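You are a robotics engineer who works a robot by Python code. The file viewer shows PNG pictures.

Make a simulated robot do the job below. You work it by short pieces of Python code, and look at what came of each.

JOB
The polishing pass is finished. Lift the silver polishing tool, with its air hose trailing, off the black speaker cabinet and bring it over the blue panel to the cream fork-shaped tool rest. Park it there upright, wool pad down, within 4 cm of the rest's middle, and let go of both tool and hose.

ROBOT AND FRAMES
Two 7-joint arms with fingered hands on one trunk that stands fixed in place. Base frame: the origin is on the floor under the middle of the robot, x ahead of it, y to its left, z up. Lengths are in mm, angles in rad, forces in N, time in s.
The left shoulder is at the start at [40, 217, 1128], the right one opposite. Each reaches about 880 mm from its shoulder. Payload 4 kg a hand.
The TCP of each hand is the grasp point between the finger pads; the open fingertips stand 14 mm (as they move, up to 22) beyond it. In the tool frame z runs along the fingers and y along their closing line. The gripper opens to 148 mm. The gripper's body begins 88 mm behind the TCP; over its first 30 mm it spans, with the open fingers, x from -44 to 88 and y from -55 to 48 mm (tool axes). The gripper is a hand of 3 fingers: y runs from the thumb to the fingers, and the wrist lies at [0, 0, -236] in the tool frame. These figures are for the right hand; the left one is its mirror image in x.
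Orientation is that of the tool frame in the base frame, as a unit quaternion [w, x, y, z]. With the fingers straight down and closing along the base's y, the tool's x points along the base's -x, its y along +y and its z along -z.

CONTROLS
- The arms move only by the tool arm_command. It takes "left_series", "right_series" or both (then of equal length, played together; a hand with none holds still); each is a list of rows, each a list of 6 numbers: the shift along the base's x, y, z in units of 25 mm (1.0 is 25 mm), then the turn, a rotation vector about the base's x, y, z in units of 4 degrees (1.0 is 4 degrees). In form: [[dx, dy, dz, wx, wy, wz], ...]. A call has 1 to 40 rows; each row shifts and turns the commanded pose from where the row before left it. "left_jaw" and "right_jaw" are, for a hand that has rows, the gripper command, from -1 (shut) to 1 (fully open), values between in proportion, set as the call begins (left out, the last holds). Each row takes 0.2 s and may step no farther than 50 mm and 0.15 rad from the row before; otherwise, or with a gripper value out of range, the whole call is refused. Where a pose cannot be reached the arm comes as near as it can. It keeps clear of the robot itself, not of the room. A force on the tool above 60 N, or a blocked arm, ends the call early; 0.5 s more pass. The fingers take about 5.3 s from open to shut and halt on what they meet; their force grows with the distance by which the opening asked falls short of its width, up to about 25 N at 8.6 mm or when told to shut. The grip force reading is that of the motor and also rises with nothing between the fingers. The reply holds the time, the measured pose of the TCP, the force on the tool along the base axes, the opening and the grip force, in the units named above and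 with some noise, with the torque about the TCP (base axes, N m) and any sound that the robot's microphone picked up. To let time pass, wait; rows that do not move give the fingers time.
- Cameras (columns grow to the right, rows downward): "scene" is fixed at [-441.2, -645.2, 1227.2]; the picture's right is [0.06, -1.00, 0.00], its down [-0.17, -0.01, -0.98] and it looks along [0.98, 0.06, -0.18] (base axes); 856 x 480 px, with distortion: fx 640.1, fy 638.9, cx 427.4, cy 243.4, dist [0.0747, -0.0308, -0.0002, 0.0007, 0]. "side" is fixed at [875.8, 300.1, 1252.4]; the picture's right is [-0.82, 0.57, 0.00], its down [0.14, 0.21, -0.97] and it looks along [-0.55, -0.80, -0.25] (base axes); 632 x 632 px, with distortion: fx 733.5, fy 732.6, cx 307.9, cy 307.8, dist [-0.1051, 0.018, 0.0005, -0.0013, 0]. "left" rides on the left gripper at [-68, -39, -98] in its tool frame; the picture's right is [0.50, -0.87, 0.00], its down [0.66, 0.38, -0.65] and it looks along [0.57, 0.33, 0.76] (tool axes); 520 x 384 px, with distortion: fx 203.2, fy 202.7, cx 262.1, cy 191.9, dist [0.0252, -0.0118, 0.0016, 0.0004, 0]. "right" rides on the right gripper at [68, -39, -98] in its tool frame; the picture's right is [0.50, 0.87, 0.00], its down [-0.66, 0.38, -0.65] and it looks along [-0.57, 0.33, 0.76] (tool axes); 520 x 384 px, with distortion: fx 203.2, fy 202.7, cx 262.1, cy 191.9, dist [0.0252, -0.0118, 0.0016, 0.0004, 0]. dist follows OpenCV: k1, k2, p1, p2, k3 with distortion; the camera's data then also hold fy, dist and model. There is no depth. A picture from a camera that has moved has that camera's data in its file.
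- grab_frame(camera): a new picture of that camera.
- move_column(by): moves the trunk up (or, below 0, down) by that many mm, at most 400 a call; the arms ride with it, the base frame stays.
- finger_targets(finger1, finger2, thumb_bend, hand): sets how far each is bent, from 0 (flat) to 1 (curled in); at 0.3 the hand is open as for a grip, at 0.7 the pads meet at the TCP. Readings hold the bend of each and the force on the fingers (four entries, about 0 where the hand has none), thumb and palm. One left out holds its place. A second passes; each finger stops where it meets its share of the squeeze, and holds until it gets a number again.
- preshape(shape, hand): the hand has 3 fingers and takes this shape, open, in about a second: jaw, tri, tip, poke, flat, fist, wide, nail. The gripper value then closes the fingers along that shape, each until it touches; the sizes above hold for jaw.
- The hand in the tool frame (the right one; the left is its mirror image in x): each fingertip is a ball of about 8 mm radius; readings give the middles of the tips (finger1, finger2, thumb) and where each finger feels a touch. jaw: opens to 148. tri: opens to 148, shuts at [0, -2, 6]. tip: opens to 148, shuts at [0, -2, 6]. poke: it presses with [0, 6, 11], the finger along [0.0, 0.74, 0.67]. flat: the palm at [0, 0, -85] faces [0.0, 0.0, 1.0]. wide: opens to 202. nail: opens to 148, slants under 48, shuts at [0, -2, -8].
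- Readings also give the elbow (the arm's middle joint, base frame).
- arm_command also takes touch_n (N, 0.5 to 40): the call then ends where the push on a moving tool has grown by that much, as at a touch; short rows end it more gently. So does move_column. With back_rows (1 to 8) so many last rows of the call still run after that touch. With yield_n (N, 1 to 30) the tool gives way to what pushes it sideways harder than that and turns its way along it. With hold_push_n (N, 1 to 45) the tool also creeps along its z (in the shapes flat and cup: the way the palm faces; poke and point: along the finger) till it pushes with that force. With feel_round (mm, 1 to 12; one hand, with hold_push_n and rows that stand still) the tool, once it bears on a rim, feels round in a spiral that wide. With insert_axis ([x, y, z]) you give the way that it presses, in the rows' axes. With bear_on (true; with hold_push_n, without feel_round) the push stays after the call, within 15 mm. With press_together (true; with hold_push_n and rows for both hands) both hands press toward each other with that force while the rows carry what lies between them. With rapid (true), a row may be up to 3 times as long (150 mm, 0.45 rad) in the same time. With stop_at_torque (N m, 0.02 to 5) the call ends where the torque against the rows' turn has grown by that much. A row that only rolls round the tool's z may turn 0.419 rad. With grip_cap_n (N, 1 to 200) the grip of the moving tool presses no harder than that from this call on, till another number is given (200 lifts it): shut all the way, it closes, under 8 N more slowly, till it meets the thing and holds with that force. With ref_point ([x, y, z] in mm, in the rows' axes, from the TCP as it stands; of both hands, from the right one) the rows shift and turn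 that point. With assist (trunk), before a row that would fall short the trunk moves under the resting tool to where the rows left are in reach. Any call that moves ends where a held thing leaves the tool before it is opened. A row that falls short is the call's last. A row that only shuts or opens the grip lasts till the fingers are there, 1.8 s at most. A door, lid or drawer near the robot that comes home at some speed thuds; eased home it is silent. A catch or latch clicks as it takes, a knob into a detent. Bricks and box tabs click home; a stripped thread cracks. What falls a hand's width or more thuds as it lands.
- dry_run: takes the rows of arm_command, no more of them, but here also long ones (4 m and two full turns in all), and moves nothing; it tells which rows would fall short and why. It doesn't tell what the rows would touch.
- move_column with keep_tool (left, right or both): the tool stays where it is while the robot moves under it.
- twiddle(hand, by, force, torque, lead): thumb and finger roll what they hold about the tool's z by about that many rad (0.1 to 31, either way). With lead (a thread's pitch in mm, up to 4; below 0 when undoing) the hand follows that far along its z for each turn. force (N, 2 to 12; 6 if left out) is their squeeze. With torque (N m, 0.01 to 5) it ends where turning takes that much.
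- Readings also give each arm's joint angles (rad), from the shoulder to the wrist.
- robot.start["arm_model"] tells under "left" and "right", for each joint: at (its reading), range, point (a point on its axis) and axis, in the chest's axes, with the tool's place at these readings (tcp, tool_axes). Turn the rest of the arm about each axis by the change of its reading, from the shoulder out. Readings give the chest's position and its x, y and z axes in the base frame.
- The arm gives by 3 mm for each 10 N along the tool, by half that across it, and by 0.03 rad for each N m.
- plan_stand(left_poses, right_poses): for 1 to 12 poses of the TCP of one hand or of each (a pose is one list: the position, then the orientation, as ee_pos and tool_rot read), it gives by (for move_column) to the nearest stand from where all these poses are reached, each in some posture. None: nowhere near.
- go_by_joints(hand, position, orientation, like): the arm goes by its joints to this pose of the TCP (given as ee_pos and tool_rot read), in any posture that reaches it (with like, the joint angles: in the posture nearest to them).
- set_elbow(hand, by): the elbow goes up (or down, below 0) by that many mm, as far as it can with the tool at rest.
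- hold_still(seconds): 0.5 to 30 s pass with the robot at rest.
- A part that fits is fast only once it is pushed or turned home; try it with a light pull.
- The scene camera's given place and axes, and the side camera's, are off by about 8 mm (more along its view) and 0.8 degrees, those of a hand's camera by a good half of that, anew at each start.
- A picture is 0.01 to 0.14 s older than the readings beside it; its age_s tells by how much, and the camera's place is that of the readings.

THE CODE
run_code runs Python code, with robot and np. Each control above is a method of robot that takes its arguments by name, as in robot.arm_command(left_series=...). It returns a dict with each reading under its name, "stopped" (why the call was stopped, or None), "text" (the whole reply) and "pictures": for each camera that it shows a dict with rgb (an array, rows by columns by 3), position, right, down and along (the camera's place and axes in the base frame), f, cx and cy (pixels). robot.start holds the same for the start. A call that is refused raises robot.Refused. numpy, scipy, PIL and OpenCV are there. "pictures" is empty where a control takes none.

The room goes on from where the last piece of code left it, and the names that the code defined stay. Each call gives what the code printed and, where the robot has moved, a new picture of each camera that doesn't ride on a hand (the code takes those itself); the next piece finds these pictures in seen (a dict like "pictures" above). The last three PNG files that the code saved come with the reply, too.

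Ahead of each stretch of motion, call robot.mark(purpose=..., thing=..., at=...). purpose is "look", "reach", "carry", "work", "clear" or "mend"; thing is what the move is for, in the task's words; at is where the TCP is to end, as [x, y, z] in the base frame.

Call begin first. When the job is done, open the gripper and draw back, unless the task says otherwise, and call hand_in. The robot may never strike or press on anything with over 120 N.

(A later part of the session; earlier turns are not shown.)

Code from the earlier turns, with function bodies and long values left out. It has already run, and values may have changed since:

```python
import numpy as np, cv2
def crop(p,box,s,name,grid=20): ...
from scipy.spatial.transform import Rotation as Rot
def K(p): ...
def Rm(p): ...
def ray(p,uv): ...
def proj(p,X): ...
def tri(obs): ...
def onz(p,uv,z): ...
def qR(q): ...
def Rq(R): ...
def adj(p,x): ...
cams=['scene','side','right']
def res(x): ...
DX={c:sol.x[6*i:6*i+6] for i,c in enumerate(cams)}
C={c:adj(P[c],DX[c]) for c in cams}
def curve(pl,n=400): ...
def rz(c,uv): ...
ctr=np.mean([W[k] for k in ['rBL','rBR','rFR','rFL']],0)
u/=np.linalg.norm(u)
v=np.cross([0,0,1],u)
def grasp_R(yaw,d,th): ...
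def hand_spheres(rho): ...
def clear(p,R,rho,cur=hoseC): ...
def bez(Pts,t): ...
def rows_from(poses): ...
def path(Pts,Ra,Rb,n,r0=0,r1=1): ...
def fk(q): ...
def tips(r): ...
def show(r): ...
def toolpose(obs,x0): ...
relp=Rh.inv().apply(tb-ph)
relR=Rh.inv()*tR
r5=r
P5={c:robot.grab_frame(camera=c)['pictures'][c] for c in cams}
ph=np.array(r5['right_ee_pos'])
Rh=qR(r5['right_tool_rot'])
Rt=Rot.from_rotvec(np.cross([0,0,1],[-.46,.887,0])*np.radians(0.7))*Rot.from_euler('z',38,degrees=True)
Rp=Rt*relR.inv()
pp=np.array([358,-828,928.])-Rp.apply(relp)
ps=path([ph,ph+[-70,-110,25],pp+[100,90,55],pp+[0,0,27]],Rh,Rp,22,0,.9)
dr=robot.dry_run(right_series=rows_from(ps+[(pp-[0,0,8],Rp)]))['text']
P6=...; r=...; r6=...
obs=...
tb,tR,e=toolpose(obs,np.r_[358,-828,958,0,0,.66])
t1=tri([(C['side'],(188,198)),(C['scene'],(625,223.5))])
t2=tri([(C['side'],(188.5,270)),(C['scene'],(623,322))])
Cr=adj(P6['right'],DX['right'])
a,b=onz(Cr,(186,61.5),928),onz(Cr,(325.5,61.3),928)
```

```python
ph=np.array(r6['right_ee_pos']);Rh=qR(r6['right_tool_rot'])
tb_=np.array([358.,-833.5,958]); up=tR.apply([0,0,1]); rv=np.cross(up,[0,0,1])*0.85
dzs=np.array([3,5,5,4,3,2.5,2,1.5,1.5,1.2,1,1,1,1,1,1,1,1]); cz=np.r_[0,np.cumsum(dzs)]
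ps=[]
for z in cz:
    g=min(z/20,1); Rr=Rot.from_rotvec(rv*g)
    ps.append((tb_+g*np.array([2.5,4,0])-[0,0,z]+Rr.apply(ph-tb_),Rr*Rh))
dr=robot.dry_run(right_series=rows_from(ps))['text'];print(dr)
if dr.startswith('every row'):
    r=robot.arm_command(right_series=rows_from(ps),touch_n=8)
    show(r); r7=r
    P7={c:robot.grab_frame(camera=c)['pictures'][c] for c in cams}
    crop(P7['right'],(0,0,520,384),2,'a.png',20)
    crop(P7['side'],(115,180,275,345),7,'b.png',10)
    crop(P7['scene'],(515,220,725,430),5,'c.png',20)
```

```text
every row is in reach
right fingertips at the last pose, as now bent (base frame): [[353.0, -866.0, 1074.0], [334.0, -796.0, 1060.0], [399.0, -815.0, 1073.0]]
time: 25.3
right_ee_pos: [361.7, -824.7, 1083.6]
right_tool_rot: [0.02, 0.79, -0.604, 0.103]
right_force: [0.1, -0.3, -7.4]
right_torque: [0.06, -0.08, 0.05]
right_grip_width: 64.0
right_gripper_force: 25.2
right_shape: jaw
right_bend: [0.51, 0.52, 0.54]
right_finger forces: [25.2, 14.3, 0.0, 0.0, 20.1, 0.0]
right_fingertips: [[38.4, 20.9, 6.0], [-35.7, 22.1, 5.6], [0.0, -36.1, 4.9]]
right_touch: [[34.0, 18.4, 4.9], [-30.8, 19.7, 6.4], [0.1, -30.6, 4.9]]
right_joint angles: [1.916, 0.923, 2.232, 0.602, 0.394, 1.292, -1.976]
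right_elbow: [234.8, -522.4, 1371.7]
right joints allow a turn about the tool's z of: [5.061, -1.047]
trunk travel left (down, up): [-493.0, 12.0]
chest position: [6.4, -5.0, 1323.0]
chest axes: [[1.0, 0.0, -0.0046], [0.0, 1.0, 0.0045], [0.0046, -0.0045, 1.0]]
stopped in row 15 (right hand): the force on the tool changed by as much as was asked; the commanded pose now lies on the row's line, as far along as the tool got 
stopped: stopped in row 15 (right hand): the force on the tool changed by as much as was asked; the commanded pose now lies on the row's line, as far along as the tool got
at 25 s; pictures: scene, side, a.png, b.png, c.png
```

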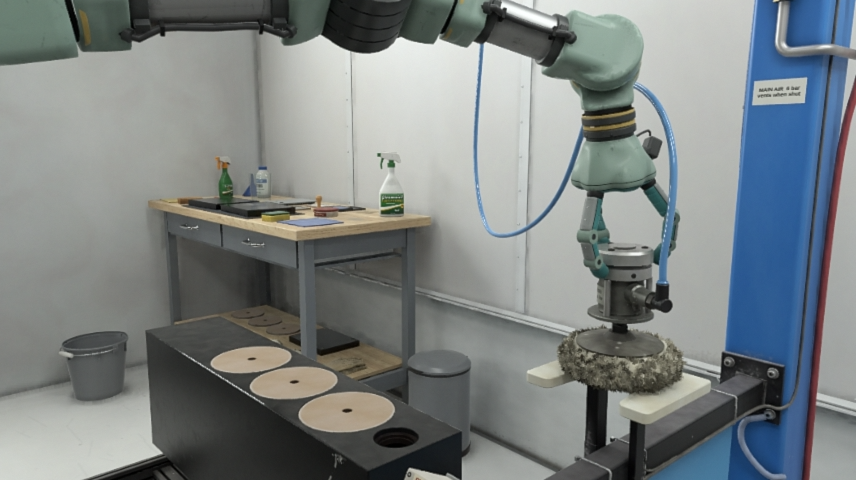

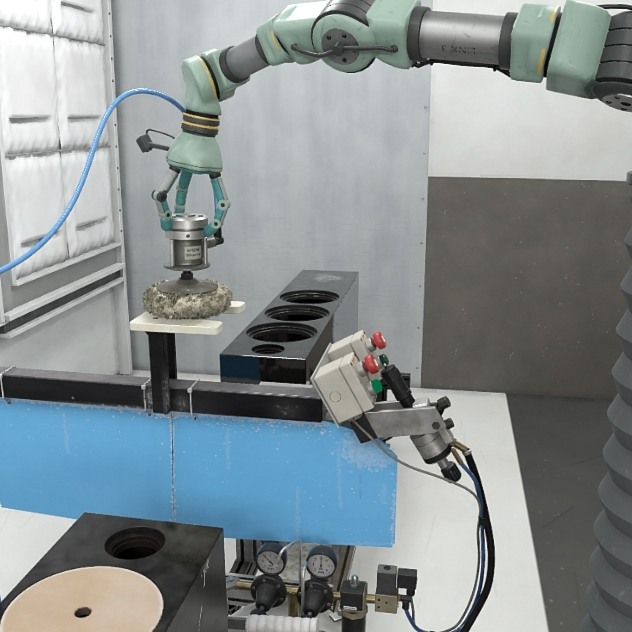

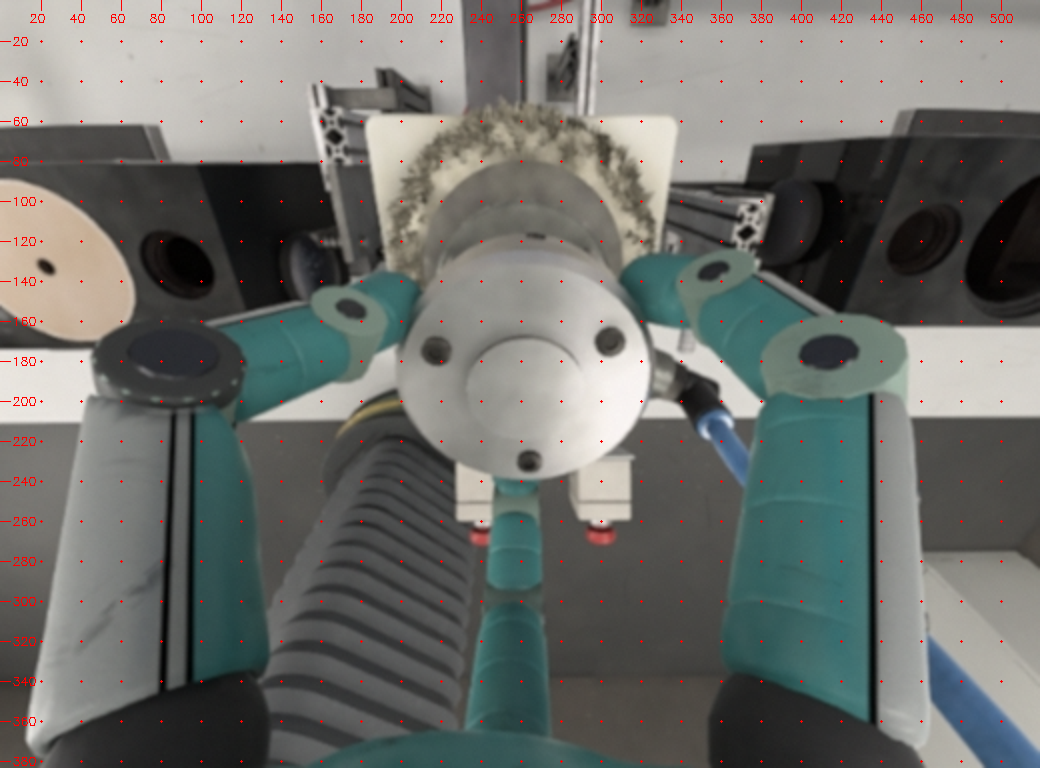

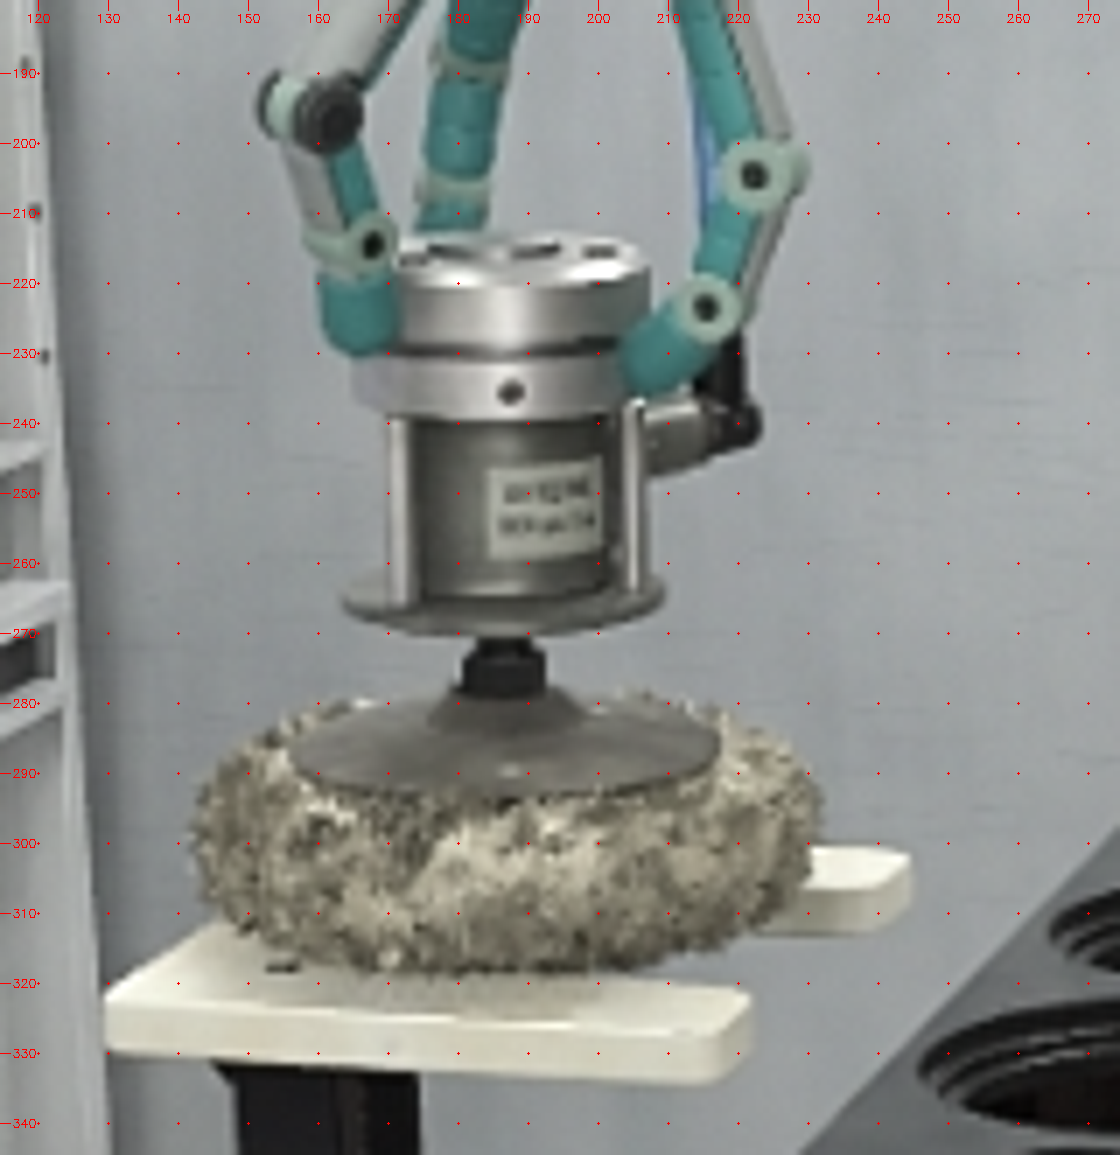

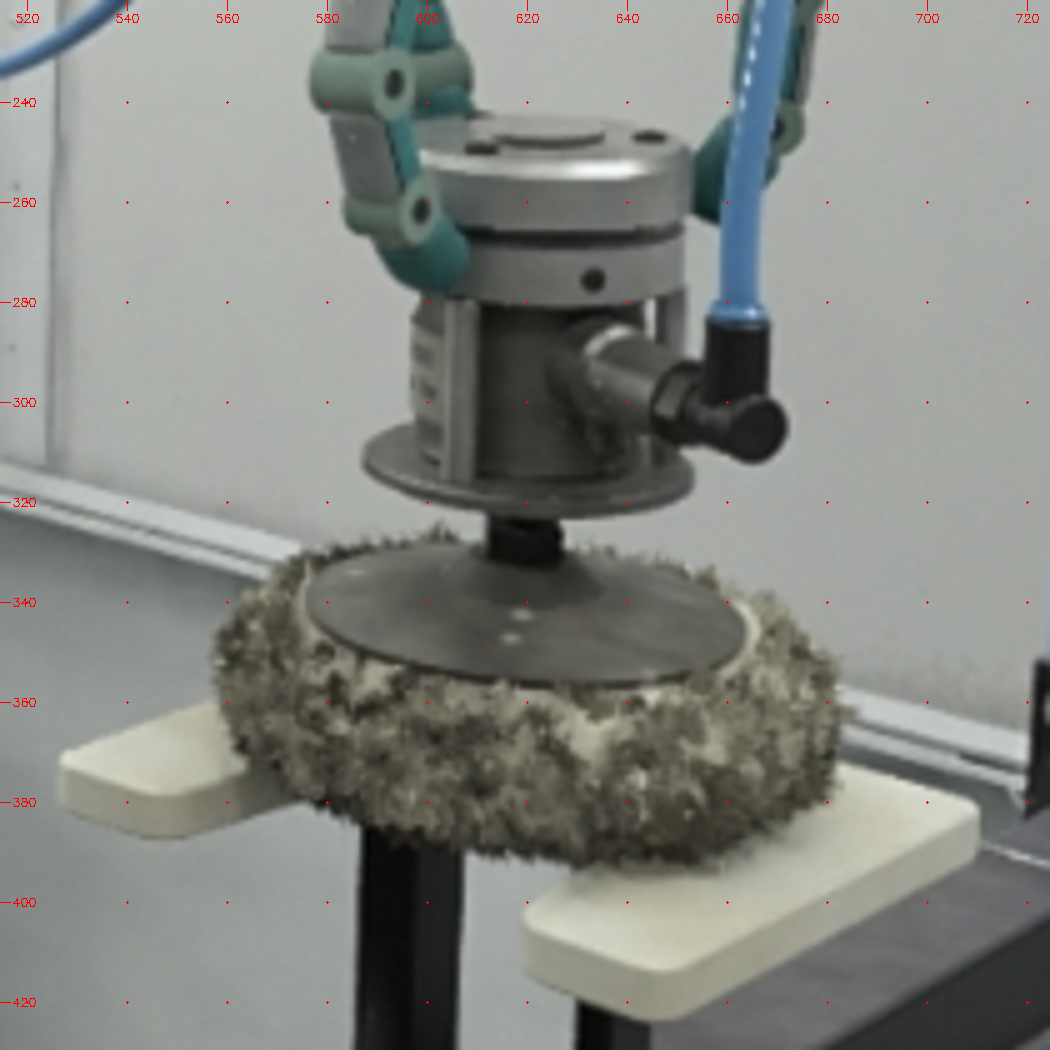

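```python
r=robot.arm_command(right_series=[[0,0,-1.5/25,0,0,0],[0,0,-1.2/25,0,0,0],[0,0,-.8/25,0,0,0]])
show(r); r8=r
P8={c:robot.grab_frame(camera=c)['pictures'][c] for c in cams}
crop(P8['scene'],(460,40,720,420),3,'a.png',20)
crop(P8['side'],(0,40,260,340),4,'b.png',20)
```

```text
time: 26.1
right_ee_pos: [362.9, -824.0, 1080.6]
right_tool_rot: [0.02, 0.79, -0.604, 0.103]
right_force: [-0.1, -2.6, 0.2]
right_torque: [0.08, -0.09, 0.06]
right_grip_width: 64.0
right_gripper_force: 24.7
right_shape: jaw
right_bend: [0.51, 0.52, 0.54]
right_finger forces: [26.1, 14.2, 0.0, 0.0, 20.0, 0.0]
right_fingertips: [[38.4, 20.9, 6.0], [-34.4, 22.4, 5.7], [0.0, -36.1, 4.9]]
right_touch: [[34.8, 19.2, 4.4], [-31.0, 19.4, 5.1], [0.1, -31.3, 5.4]]
right_joint angles: [1.88, 0.918, 2.194, 0.588, 0.459, 1.312, -1.995]
right_elbow: [239.8, -519.2, 1367.9]
right joints allow a turn about the tool's z of: [5.061, -1.047]
trunk travel left (down, up): [-493.0, 12.0]
chest position: [6.3, -4.0, 1322.3]
chest axes: [[1.0, -0.0001, -0.0041], [0.0001, 1.0, 0.0039], [0.0041, -0.0039, 1.0]] 
stopped: None
at 26 s; pictures: scene, side, a.png, b.png
```

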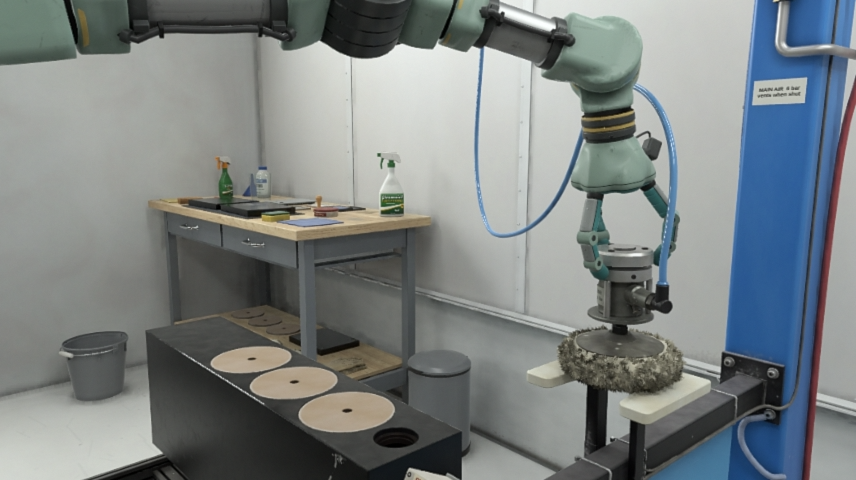

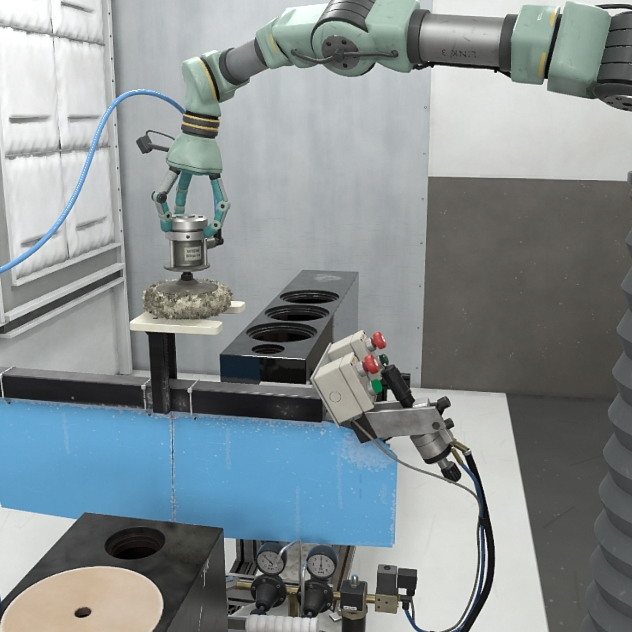

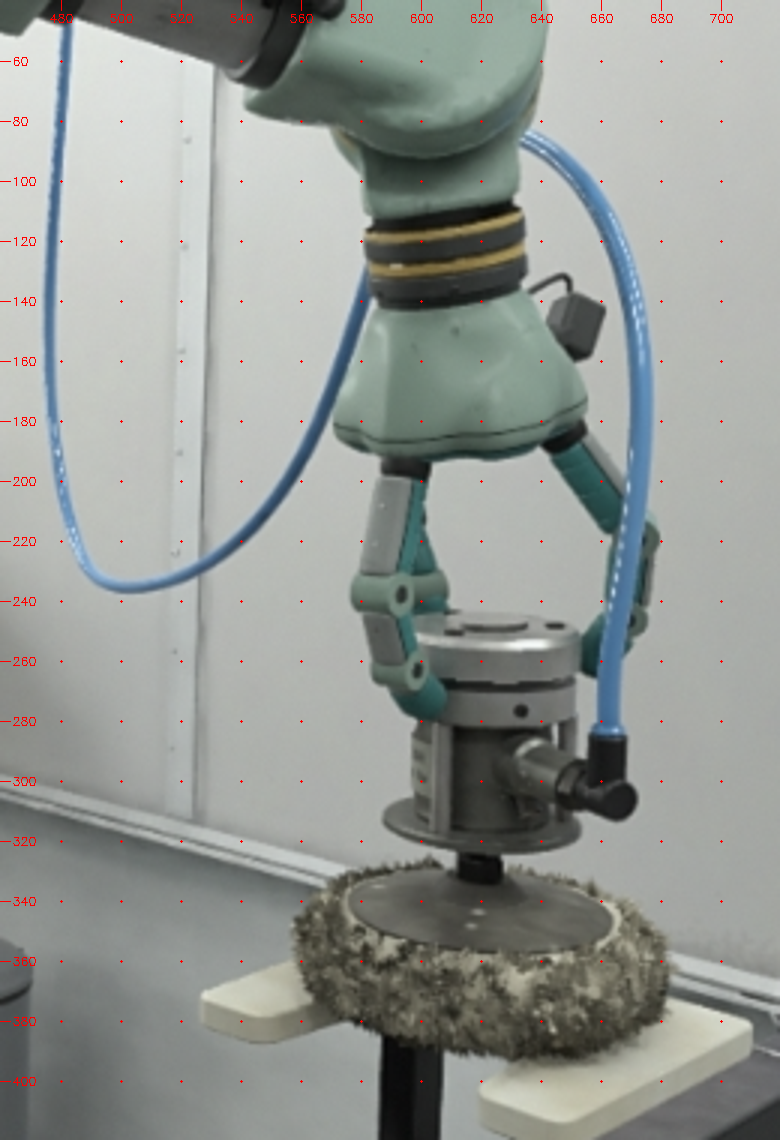

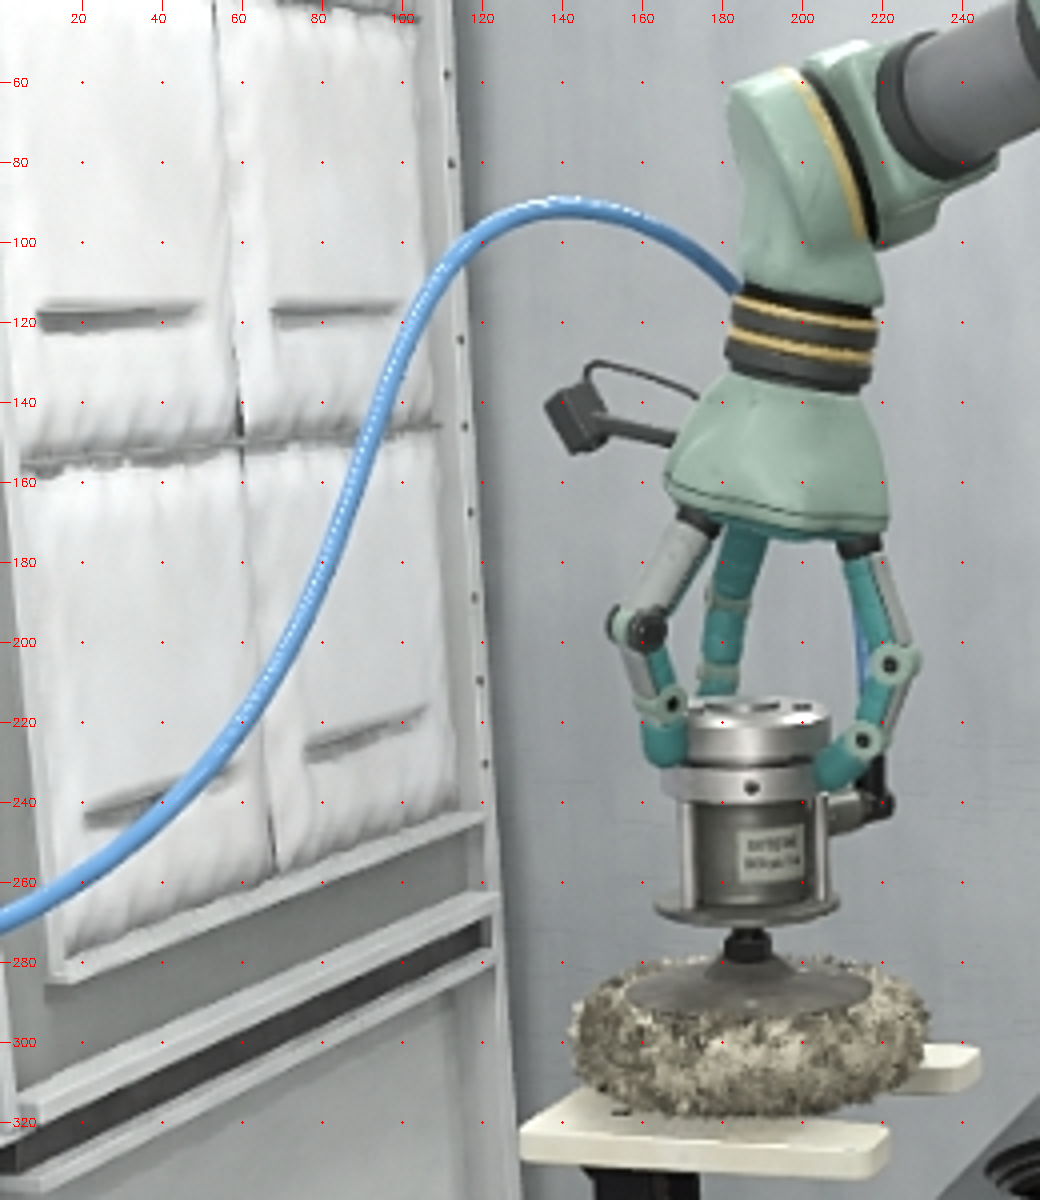

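```python
hs=curve([(662,283),(663,260),(667,230),(671.5,200),(673.5,170),(671,140),(663,113),(650,94),(635,85),(622,84),(608,92),(595,108),(584,130),(575,157),(562,190),(545,215),(525,230),(503,235.5),(488,228),(480,200),(476,150),(478,95),(482,45)],1200)
H=[]
for uv,rng in [((215,205),(0,300)),((184,112),(200,400)),((170,100),(200,420)),((155,93),(200,450)),((141,91),(300,520)),((125,94.5),(440,600)),((112,106),(450,600)),((101,126),(450,700)),((92,150),(450,700)),((80,182),(450,700)),((62,215),(450,800)),((40,243),(450,800))]:
    b=min(((tri([(C['side'],uv),(C['scene'],hs[i])])[1][0],i) for i in range(*rng)))
    X=tri([(C['side'],uv),(C['scene'],hs[b[1]])])[0]; H.append(X); print(uv,b,hs[b[1]],X)
hose2=curve([(288,-856,1046),(288,-856,1066),H[0],(289,-870,1175),(303,-874,1225)]+H[1:],300)
ph=np.array(r8['right_ee_pos']);Rh=qR(r8['right_tool_rot'])
pend=ph+[-40,210,85]
out=path([ph,ph+[-8,6,55],ph+[-15,30,45],pend],Rh,Rh,16)
def capclear(p,R):
    S=hand_spheres(62);S[:,2]=np.minimum(S[:,2],6); X=p+R.apply(S[:,:3]); dr=np.maximum(np.linalg.norm(X[:,:2]-[361,-829],axis=1)-36.5,0); dz=np.maximum(X[:,2]-1096,0); return (np.hypot(dr,dz)-S[:,3]).min()
for p,R in out:
    cam=p+R.apply([[62,-36,-140],[40,-23,-140]])
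    print(p,*clear(p,R,62,hose2),round(capclear(p,R),1),np.linalg.norm(cam[:,None]-hose2[None],axis=2).min(1))
print(robot.dry_run(right_series=rows_from(out))['text'])
```

```text
(215, 205) (0.1, 64) [664.2 249.5] [ 288.8 -857.7 1103.6]
(184, 112) (0.1, 342) [659.4 106.1] [ 341.9 -857.2 1263.1]
(170, 100) (0.0, 381) [646.   90.7] [ 370.2 -848.4 1282.4]
(155, 93) (0.0, 413) [630.5  83.9] [ 400.5 -837.2 1292.9]
(141, 91) (0.3, 421) [626.3  83.6] [ 424.  -837.5 1295.5]
(125, 94.5) (0.0, 454) [610.4  89.9] [ 455.5 -824.9 1289.7]
(112, 106) (0.1, 491) [597.3 104.4] [ 481.2 -813.9 1272.2]
(101, 126) (0.1, 539) [585.4 126.6] [ 503.7 -803.2 1242.7]
(92, 150) (0.0, 589) [576.8 151.4] [ 522.1 -795.9 1207.7]
(80, 182) (0.0, 650) [565.9 181.6] [ 546.4 -786.  1162.1]
(62, 215) (0.1, 708) [550.8 208.1] [ 581.2 -769.5 1117.6]
(40, 243) (0.1, 757) [532.2 225.7] [ 621.8 -745.5 1083.9]
[ 362.9 -824.  1080.6] 19.68023953235958 [   0.    0. -215.] 6.9 [55.  53.4]
[ 362.5 -823.7 1083.3] 20.706188170522296 [   0.    0. -215.] 7.8 [52.5 51.2]
[ 361.3 -822.5 1090.9] 21.357881400653362 [   0.    0. -175.] 8.6 [45.2 45.3]
[ 359.1 -819.2 1102.3] 22.666365961673236 [   0.    0. -160.] 9.1 [34.  37.5]
[ 355.7 -810.8 1115. ] 14.057770309684571 [  75.  -43. -122.] 13.3 [21.9 34.7]
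[ 351.7 -795.5 1124.6] 2.9508037950088877 [  75.  -43. -122.] 20.3 [22.6 44.3]
[ 347.7 -776.2 1131.1] 5.521196456303304 [  75.  -43. -122.] 26.9 [38.6 61.6]
[ 343.9 -755.  1136.3] 20.8163238086944 [  75.  -43. -122.] 32.1 [59.3 81.9]
[ 340.3 -732.9 1141. ] 40.97104102673116 [  75.  -43. -122.] 38.9 [ 81.5 103.6]
[ 336.9 -710.7 1145.4] 62.497208961628445 [  75.  -43. -122.] 51.4 [103.9 125.7]
[ 333.6 -689.2 1149.7] 83.85557272585947 [  75.  -43. -122.] 67.4 [125.8 147.2]
[ 330.7 -669.1 1153.8] 104.03774505972947 [  75.  -43. -122.] 84.5 [146.3 167.4]
[ 328.1 -651.1 1157.6] 122.23041450690275 [  75.  -43. -122.] 100.8 [164.7 185.6]
[ 326.  -635.9 1160.8] 137.65985216597733 [  75.  -43. -122.] 115.0 [180.2 201. ]
[ 324.3 -624.2 1163.3] 149.57971871854159 [  75.  -43. -122.] 126.3 [192.2 212.9]
[ 323.3 -616.7 1165. ] 157.26051971632512 [  75.  -43. -122.] 133.5 [200.  220.5]
[ 322.9 -614.  1165.6] 159.97964605802818 [  75.  -43. -122.] 136.1 [202.7 223.2]
every row is in reach
right fingertips at the last pose, as now bent (base frame): [[314.0, -656.0, 1163.0], [295.0, -587.0, 1149.0], [359.0, -605.0, 1162.0]]
at 26 s; pictures: scene, side
```

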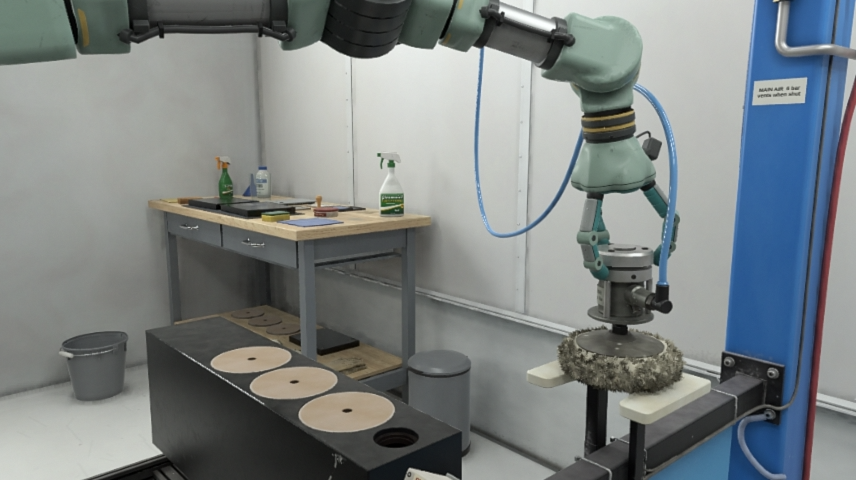

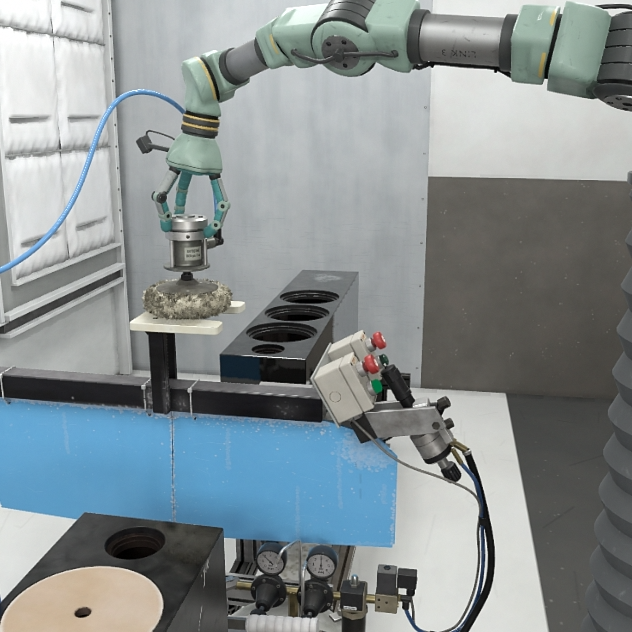

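```python
cb,e=tri([(C['scene'],(651.5,148)),(C['side'],(143,143.5))]); ct,e2=tri([(C['scene'],(646,131.5)),(C['side'],(150,130.5))])
cbl,ctl=Rh.inv().apply(cb-ph),Rh.inv().apply(ct-ph); print(cb,e,cbl,ct,e2,ctl)
def camclear(p,R):
    X=p+R.apply([cbl,ctl]); return (np.linalg.norm(X[:,None]-hose2[None],axis=2).min(1)-[17+4,3+4]).min()
def capclear(p,R,rho=66):
    S=hand_spheres(rho);S[:,2]=np.minimum(S[:,2],6); X=p+R.apply(S[:,:3]); dr=np.maximum(np.linalg.norm(X[:,:2]-[361,-829],axis=1)-36.5,0); dz=np.maximum(X[:,2]-1095,0); return (np.hypot(dr,dz)-S[:,3]).min()
for a,b,c_ in [((-8,6,55),(-15,30,45),(-40,210,85)),((-8,4,42),(-18,30,30),(-45,210,60)),((-8,4,36),(-20,30,28),(-45,210,55)),((-10,6,32),(-22,30,25),(-45,210,55))]:
    o=path([ph,ph+a,ph+b,ph+c_],Rh,Rh,60)
    print(a,b,min(camclear(p,R) for p,R in o),min(capclear(p,R) for p,R in o[8:]),min((clear(p,R,66,hose2[:60])[0] for p,R in o)))
```

```text
[ 411.5 -870.7 1213.4] [0.7, 0.7] [  81.3  -46.3 -115.8] [ 402.4 -860.2 1234.2] [0.5, 0.5] [  72.9  -42.4 -139.1]
(-8, 6, 55) (-15, 30, 45) 7.608845483368199 12.93814994955656 30.26324484672199
(-8, 4, 42) (-18, 30, 30) 17.94726460955344 9.880875060664291 27.90008906778469
(-8, 4, 36) (-20, 30, 28) 21.14540704316055 6.9685657993272905 27.009202455083283
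(-10, 6, 32) (-22, 30, 25) 23.595330535157682 4.813106964422767 25.568638060372287
at 26 s; pictures: none, as the robot has not moved
```

```python
pend=ph+[-45,210,60]
robot.mark(purpose="clear",thing="silver polishing tool",at=[float(x) for x in pend])
r=robot.arm_command(right_series=[[0]*6],right_jaw=0.62)
show(r); r9=r; print(tips(r))
P9={c:robot.grab_frame(camera=c)['pictures'][c] for c in cams}
crop(P9['scene'],(460,40,720,420),3,'a.png',20)
crop(P9['side'],(0,40,260,340),4,'b.png',20)
crop(P9['right'],(0,0,520,384),2,'c.png',20)
```

```text
time: 29.1
right_ee_pos: [362.5, -822.7, 1083.9]
right_tool_rot: [0.02, 0.791, -0.604, 0.102]
right_force: [-0.4, -1.1, 0.1]
right_mean force: [0.02, -0.42, -2.02]
right_torque: [0.05, 0.02, -0.01]
right_grip_width: 120.2
right_gripper_force: 0.1
right_shape: jaw
right_bend: [0.37, 0.38, 0.38]
right_finger forces: [0.0, 0.0, 0.0, 0.0, 0.1, 0.0]
right_fingertips: [[59.5, 33.8, 5.3], [-59.0, 34.2, 5.8], [0.1, -68.7, 6.0]]
right_joint angles: [1.88, 0.922, 2.189, 0.579, 0.456, 1.325, -1.997]
right_elbow: [234.7, -520.6, 1368.4]
right joints allow a turn about the tool's z of: [5.236, -1.222]
trunk travel left (down, up): [-493.0, 12.0]
chest position: [4.8, -3.1, 1323.2]
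chest axes: [[1.0, 0.0, -0.004], [0.0, 1.0, 0.0029], [0.004, -0.0029, 1.0]] 
stopped: None
[[ 345.7 -889.2 1086.6]
 [ 315.7 -776.8 1064.2]
 [ 429.2 -805.1 1084.3]]
at 29 s; pictures: scene, side, a.png, b.png, c.png
```

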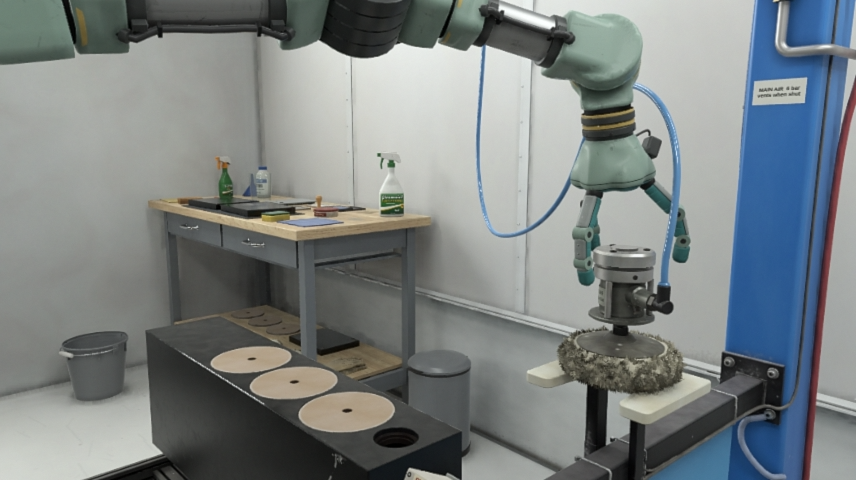

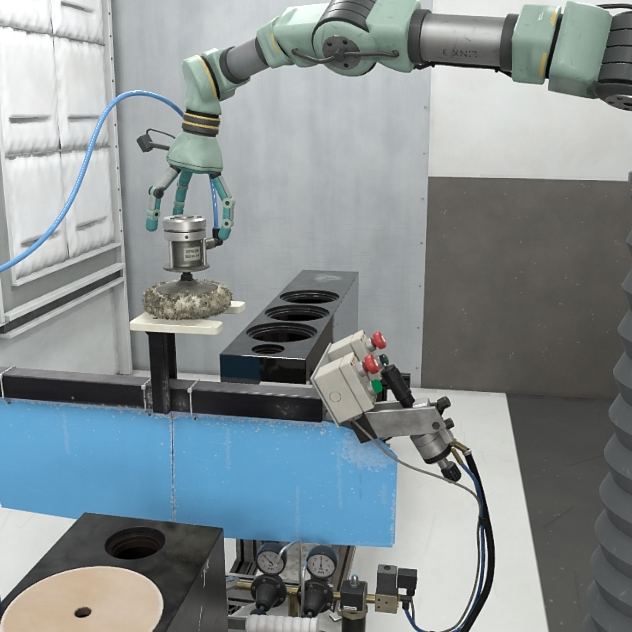

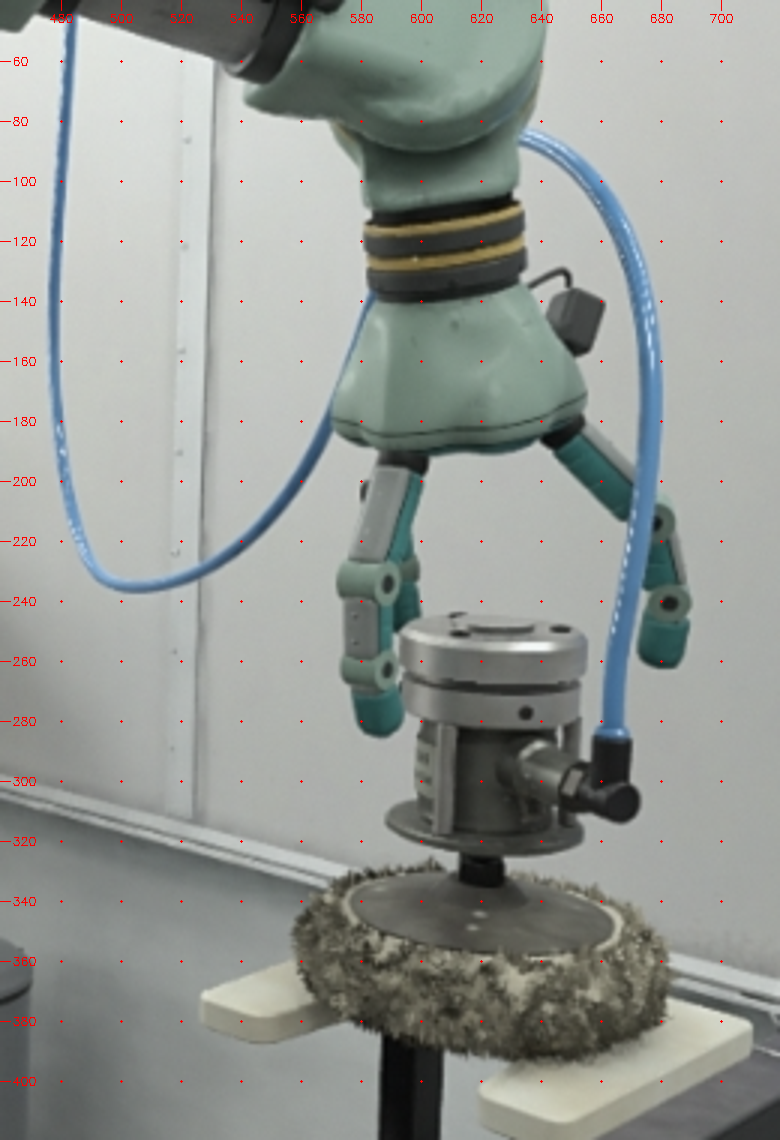

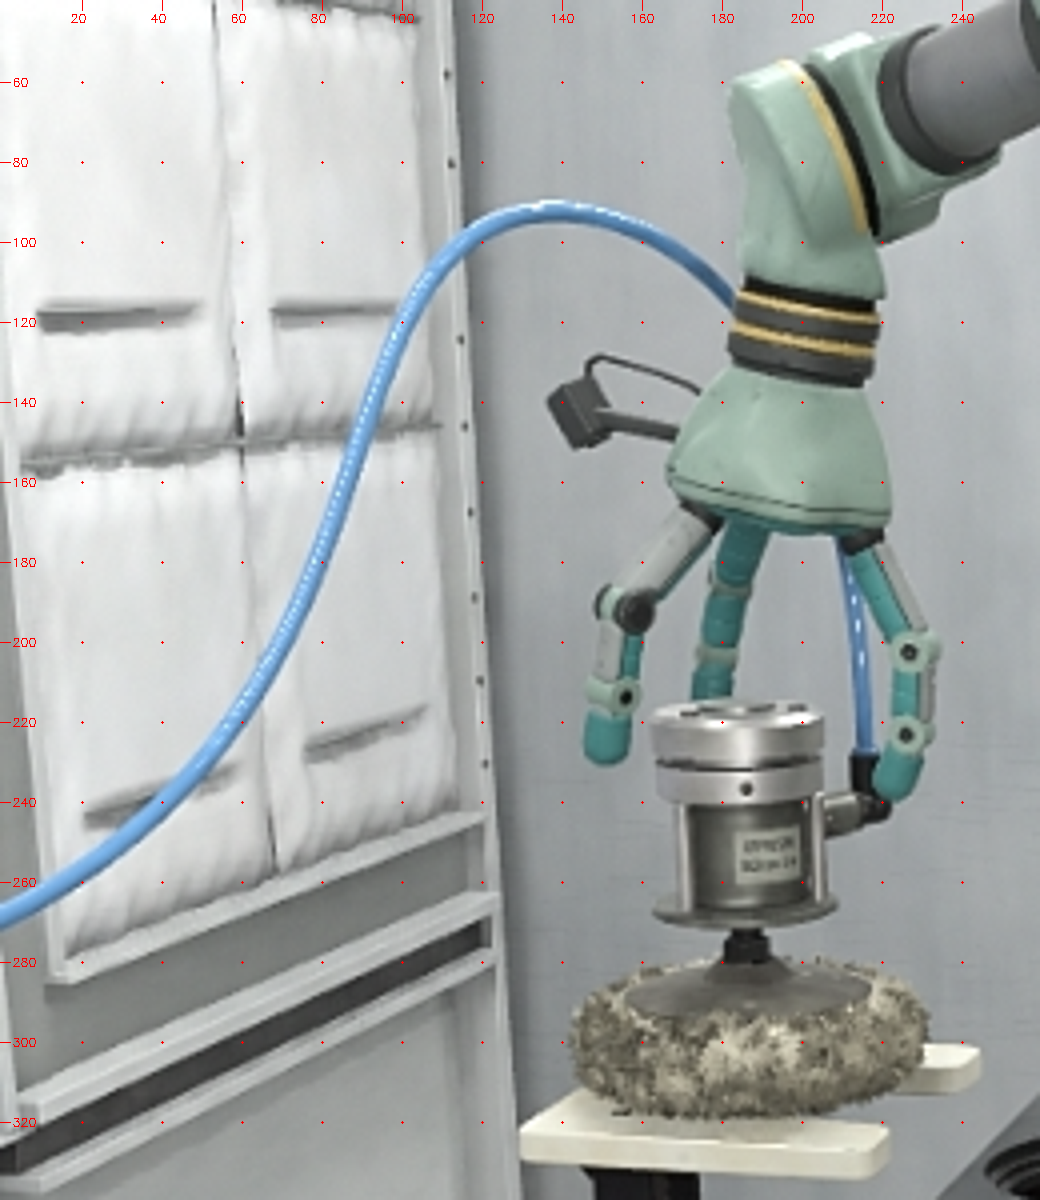

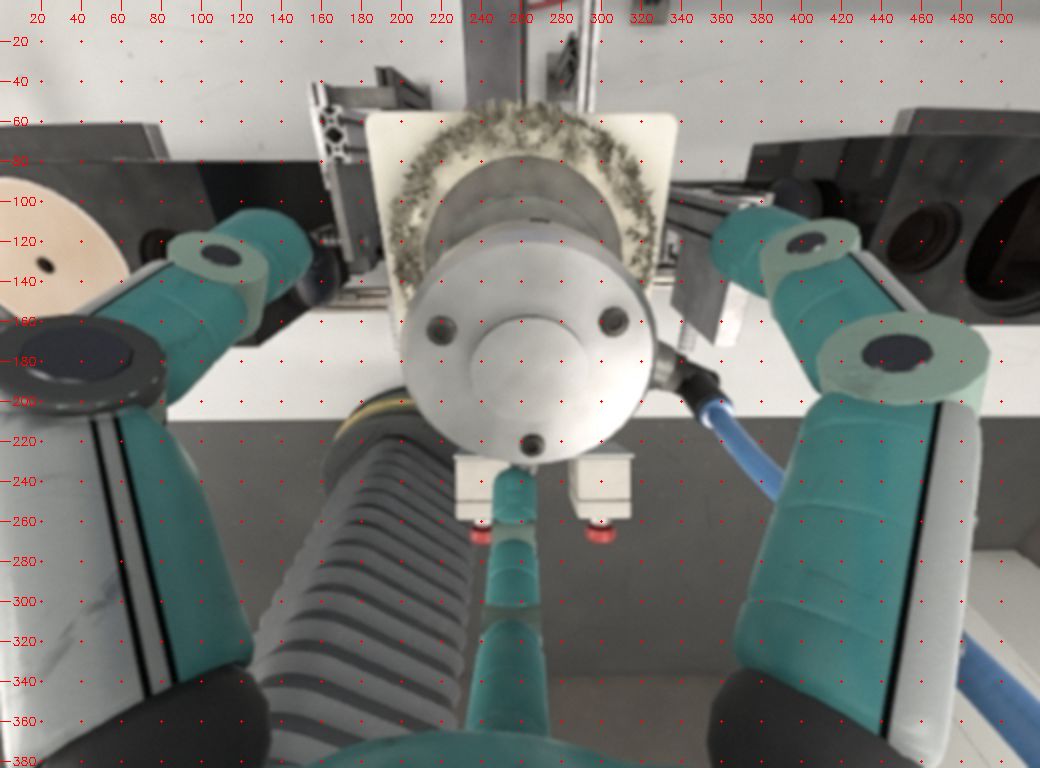

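```python
ph=np.array(r9['right_ee_pos']);Rh=qR(r9['right_tool_rot'])
out=path([ph,ph+[-8,4,39],ph+[-18,30,28],pend],Rh,Rh,17)
dr=robot.dry_run(right_series=rows_from(out))['text'];print(dr,min(camclear(p,R) for p,R in out),min(capclear(p,R,68) for p,R in out))
if dr.startswith('every row'):
    r=robot.arm_command(right_series=rows_from(out))
    show(r); r10=r
    P10={c:robot.grab_frame(camera=c)['pictures'][c] for c in cams}
    crop(P10['right'],(0,0,520,384),2,'a.png',20)
    crop(P10['side'],(115,180,275,345),7,'b.png',10)
    crop(P10['scene'],(515,220,725,430),5,'c.png',20)
```

```text
every row is in reach
right fingertips at the last pose, as now bent (base frame): [[302.0, -681.0, 1137.0], [272.0, -569.0, 1115.0], [385.0, -597.0, 1136.0]] 17.775651600967343 11.96275058096328
time: 33.6
right_ee_pos: [318.0, -613.4, 1136.2]
right_tool_rot: [0.02, 0.79, -0.604, 0.102]
right_force: [0.5, -1.5, -0.6]
right_torque: [-0.03, 0.01, 0.03]
right_grip_width: 120.5
right_gripper_force: 0.0
right_shape: jaw
right_bend: [0.37, 0.38, 0.38]
right_finger forces: [0.0, 0.0, 0.0, 0.1, 0.0, 0.0]
right_fingertips: [[59.5, 33.8, 5.3], [-59.0, 34.2, 5.8], [0.1, -68.7, 6.0]]
right_joint angles: [2.45, 0.384, 2.108, 1.881, 0.777, 0.646, -2.225]
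right_elbow: [260.4, -378.6, 1567.1]
right joints allow a turn about the tool's z of: [6.283, -2.269]
trunk travel left (down, up): [-493.0, 12.0]
chest position: [4.0, -2.9, 1321.9]
chest axes: [[1.0, 0.0, -0.0039], [0.0, 1.0, 0.002], [0.0039, -0.002, 1.0]] 
stopped: None
at 34 s; pictures: scene, side, a.png, b.png, c.png
```

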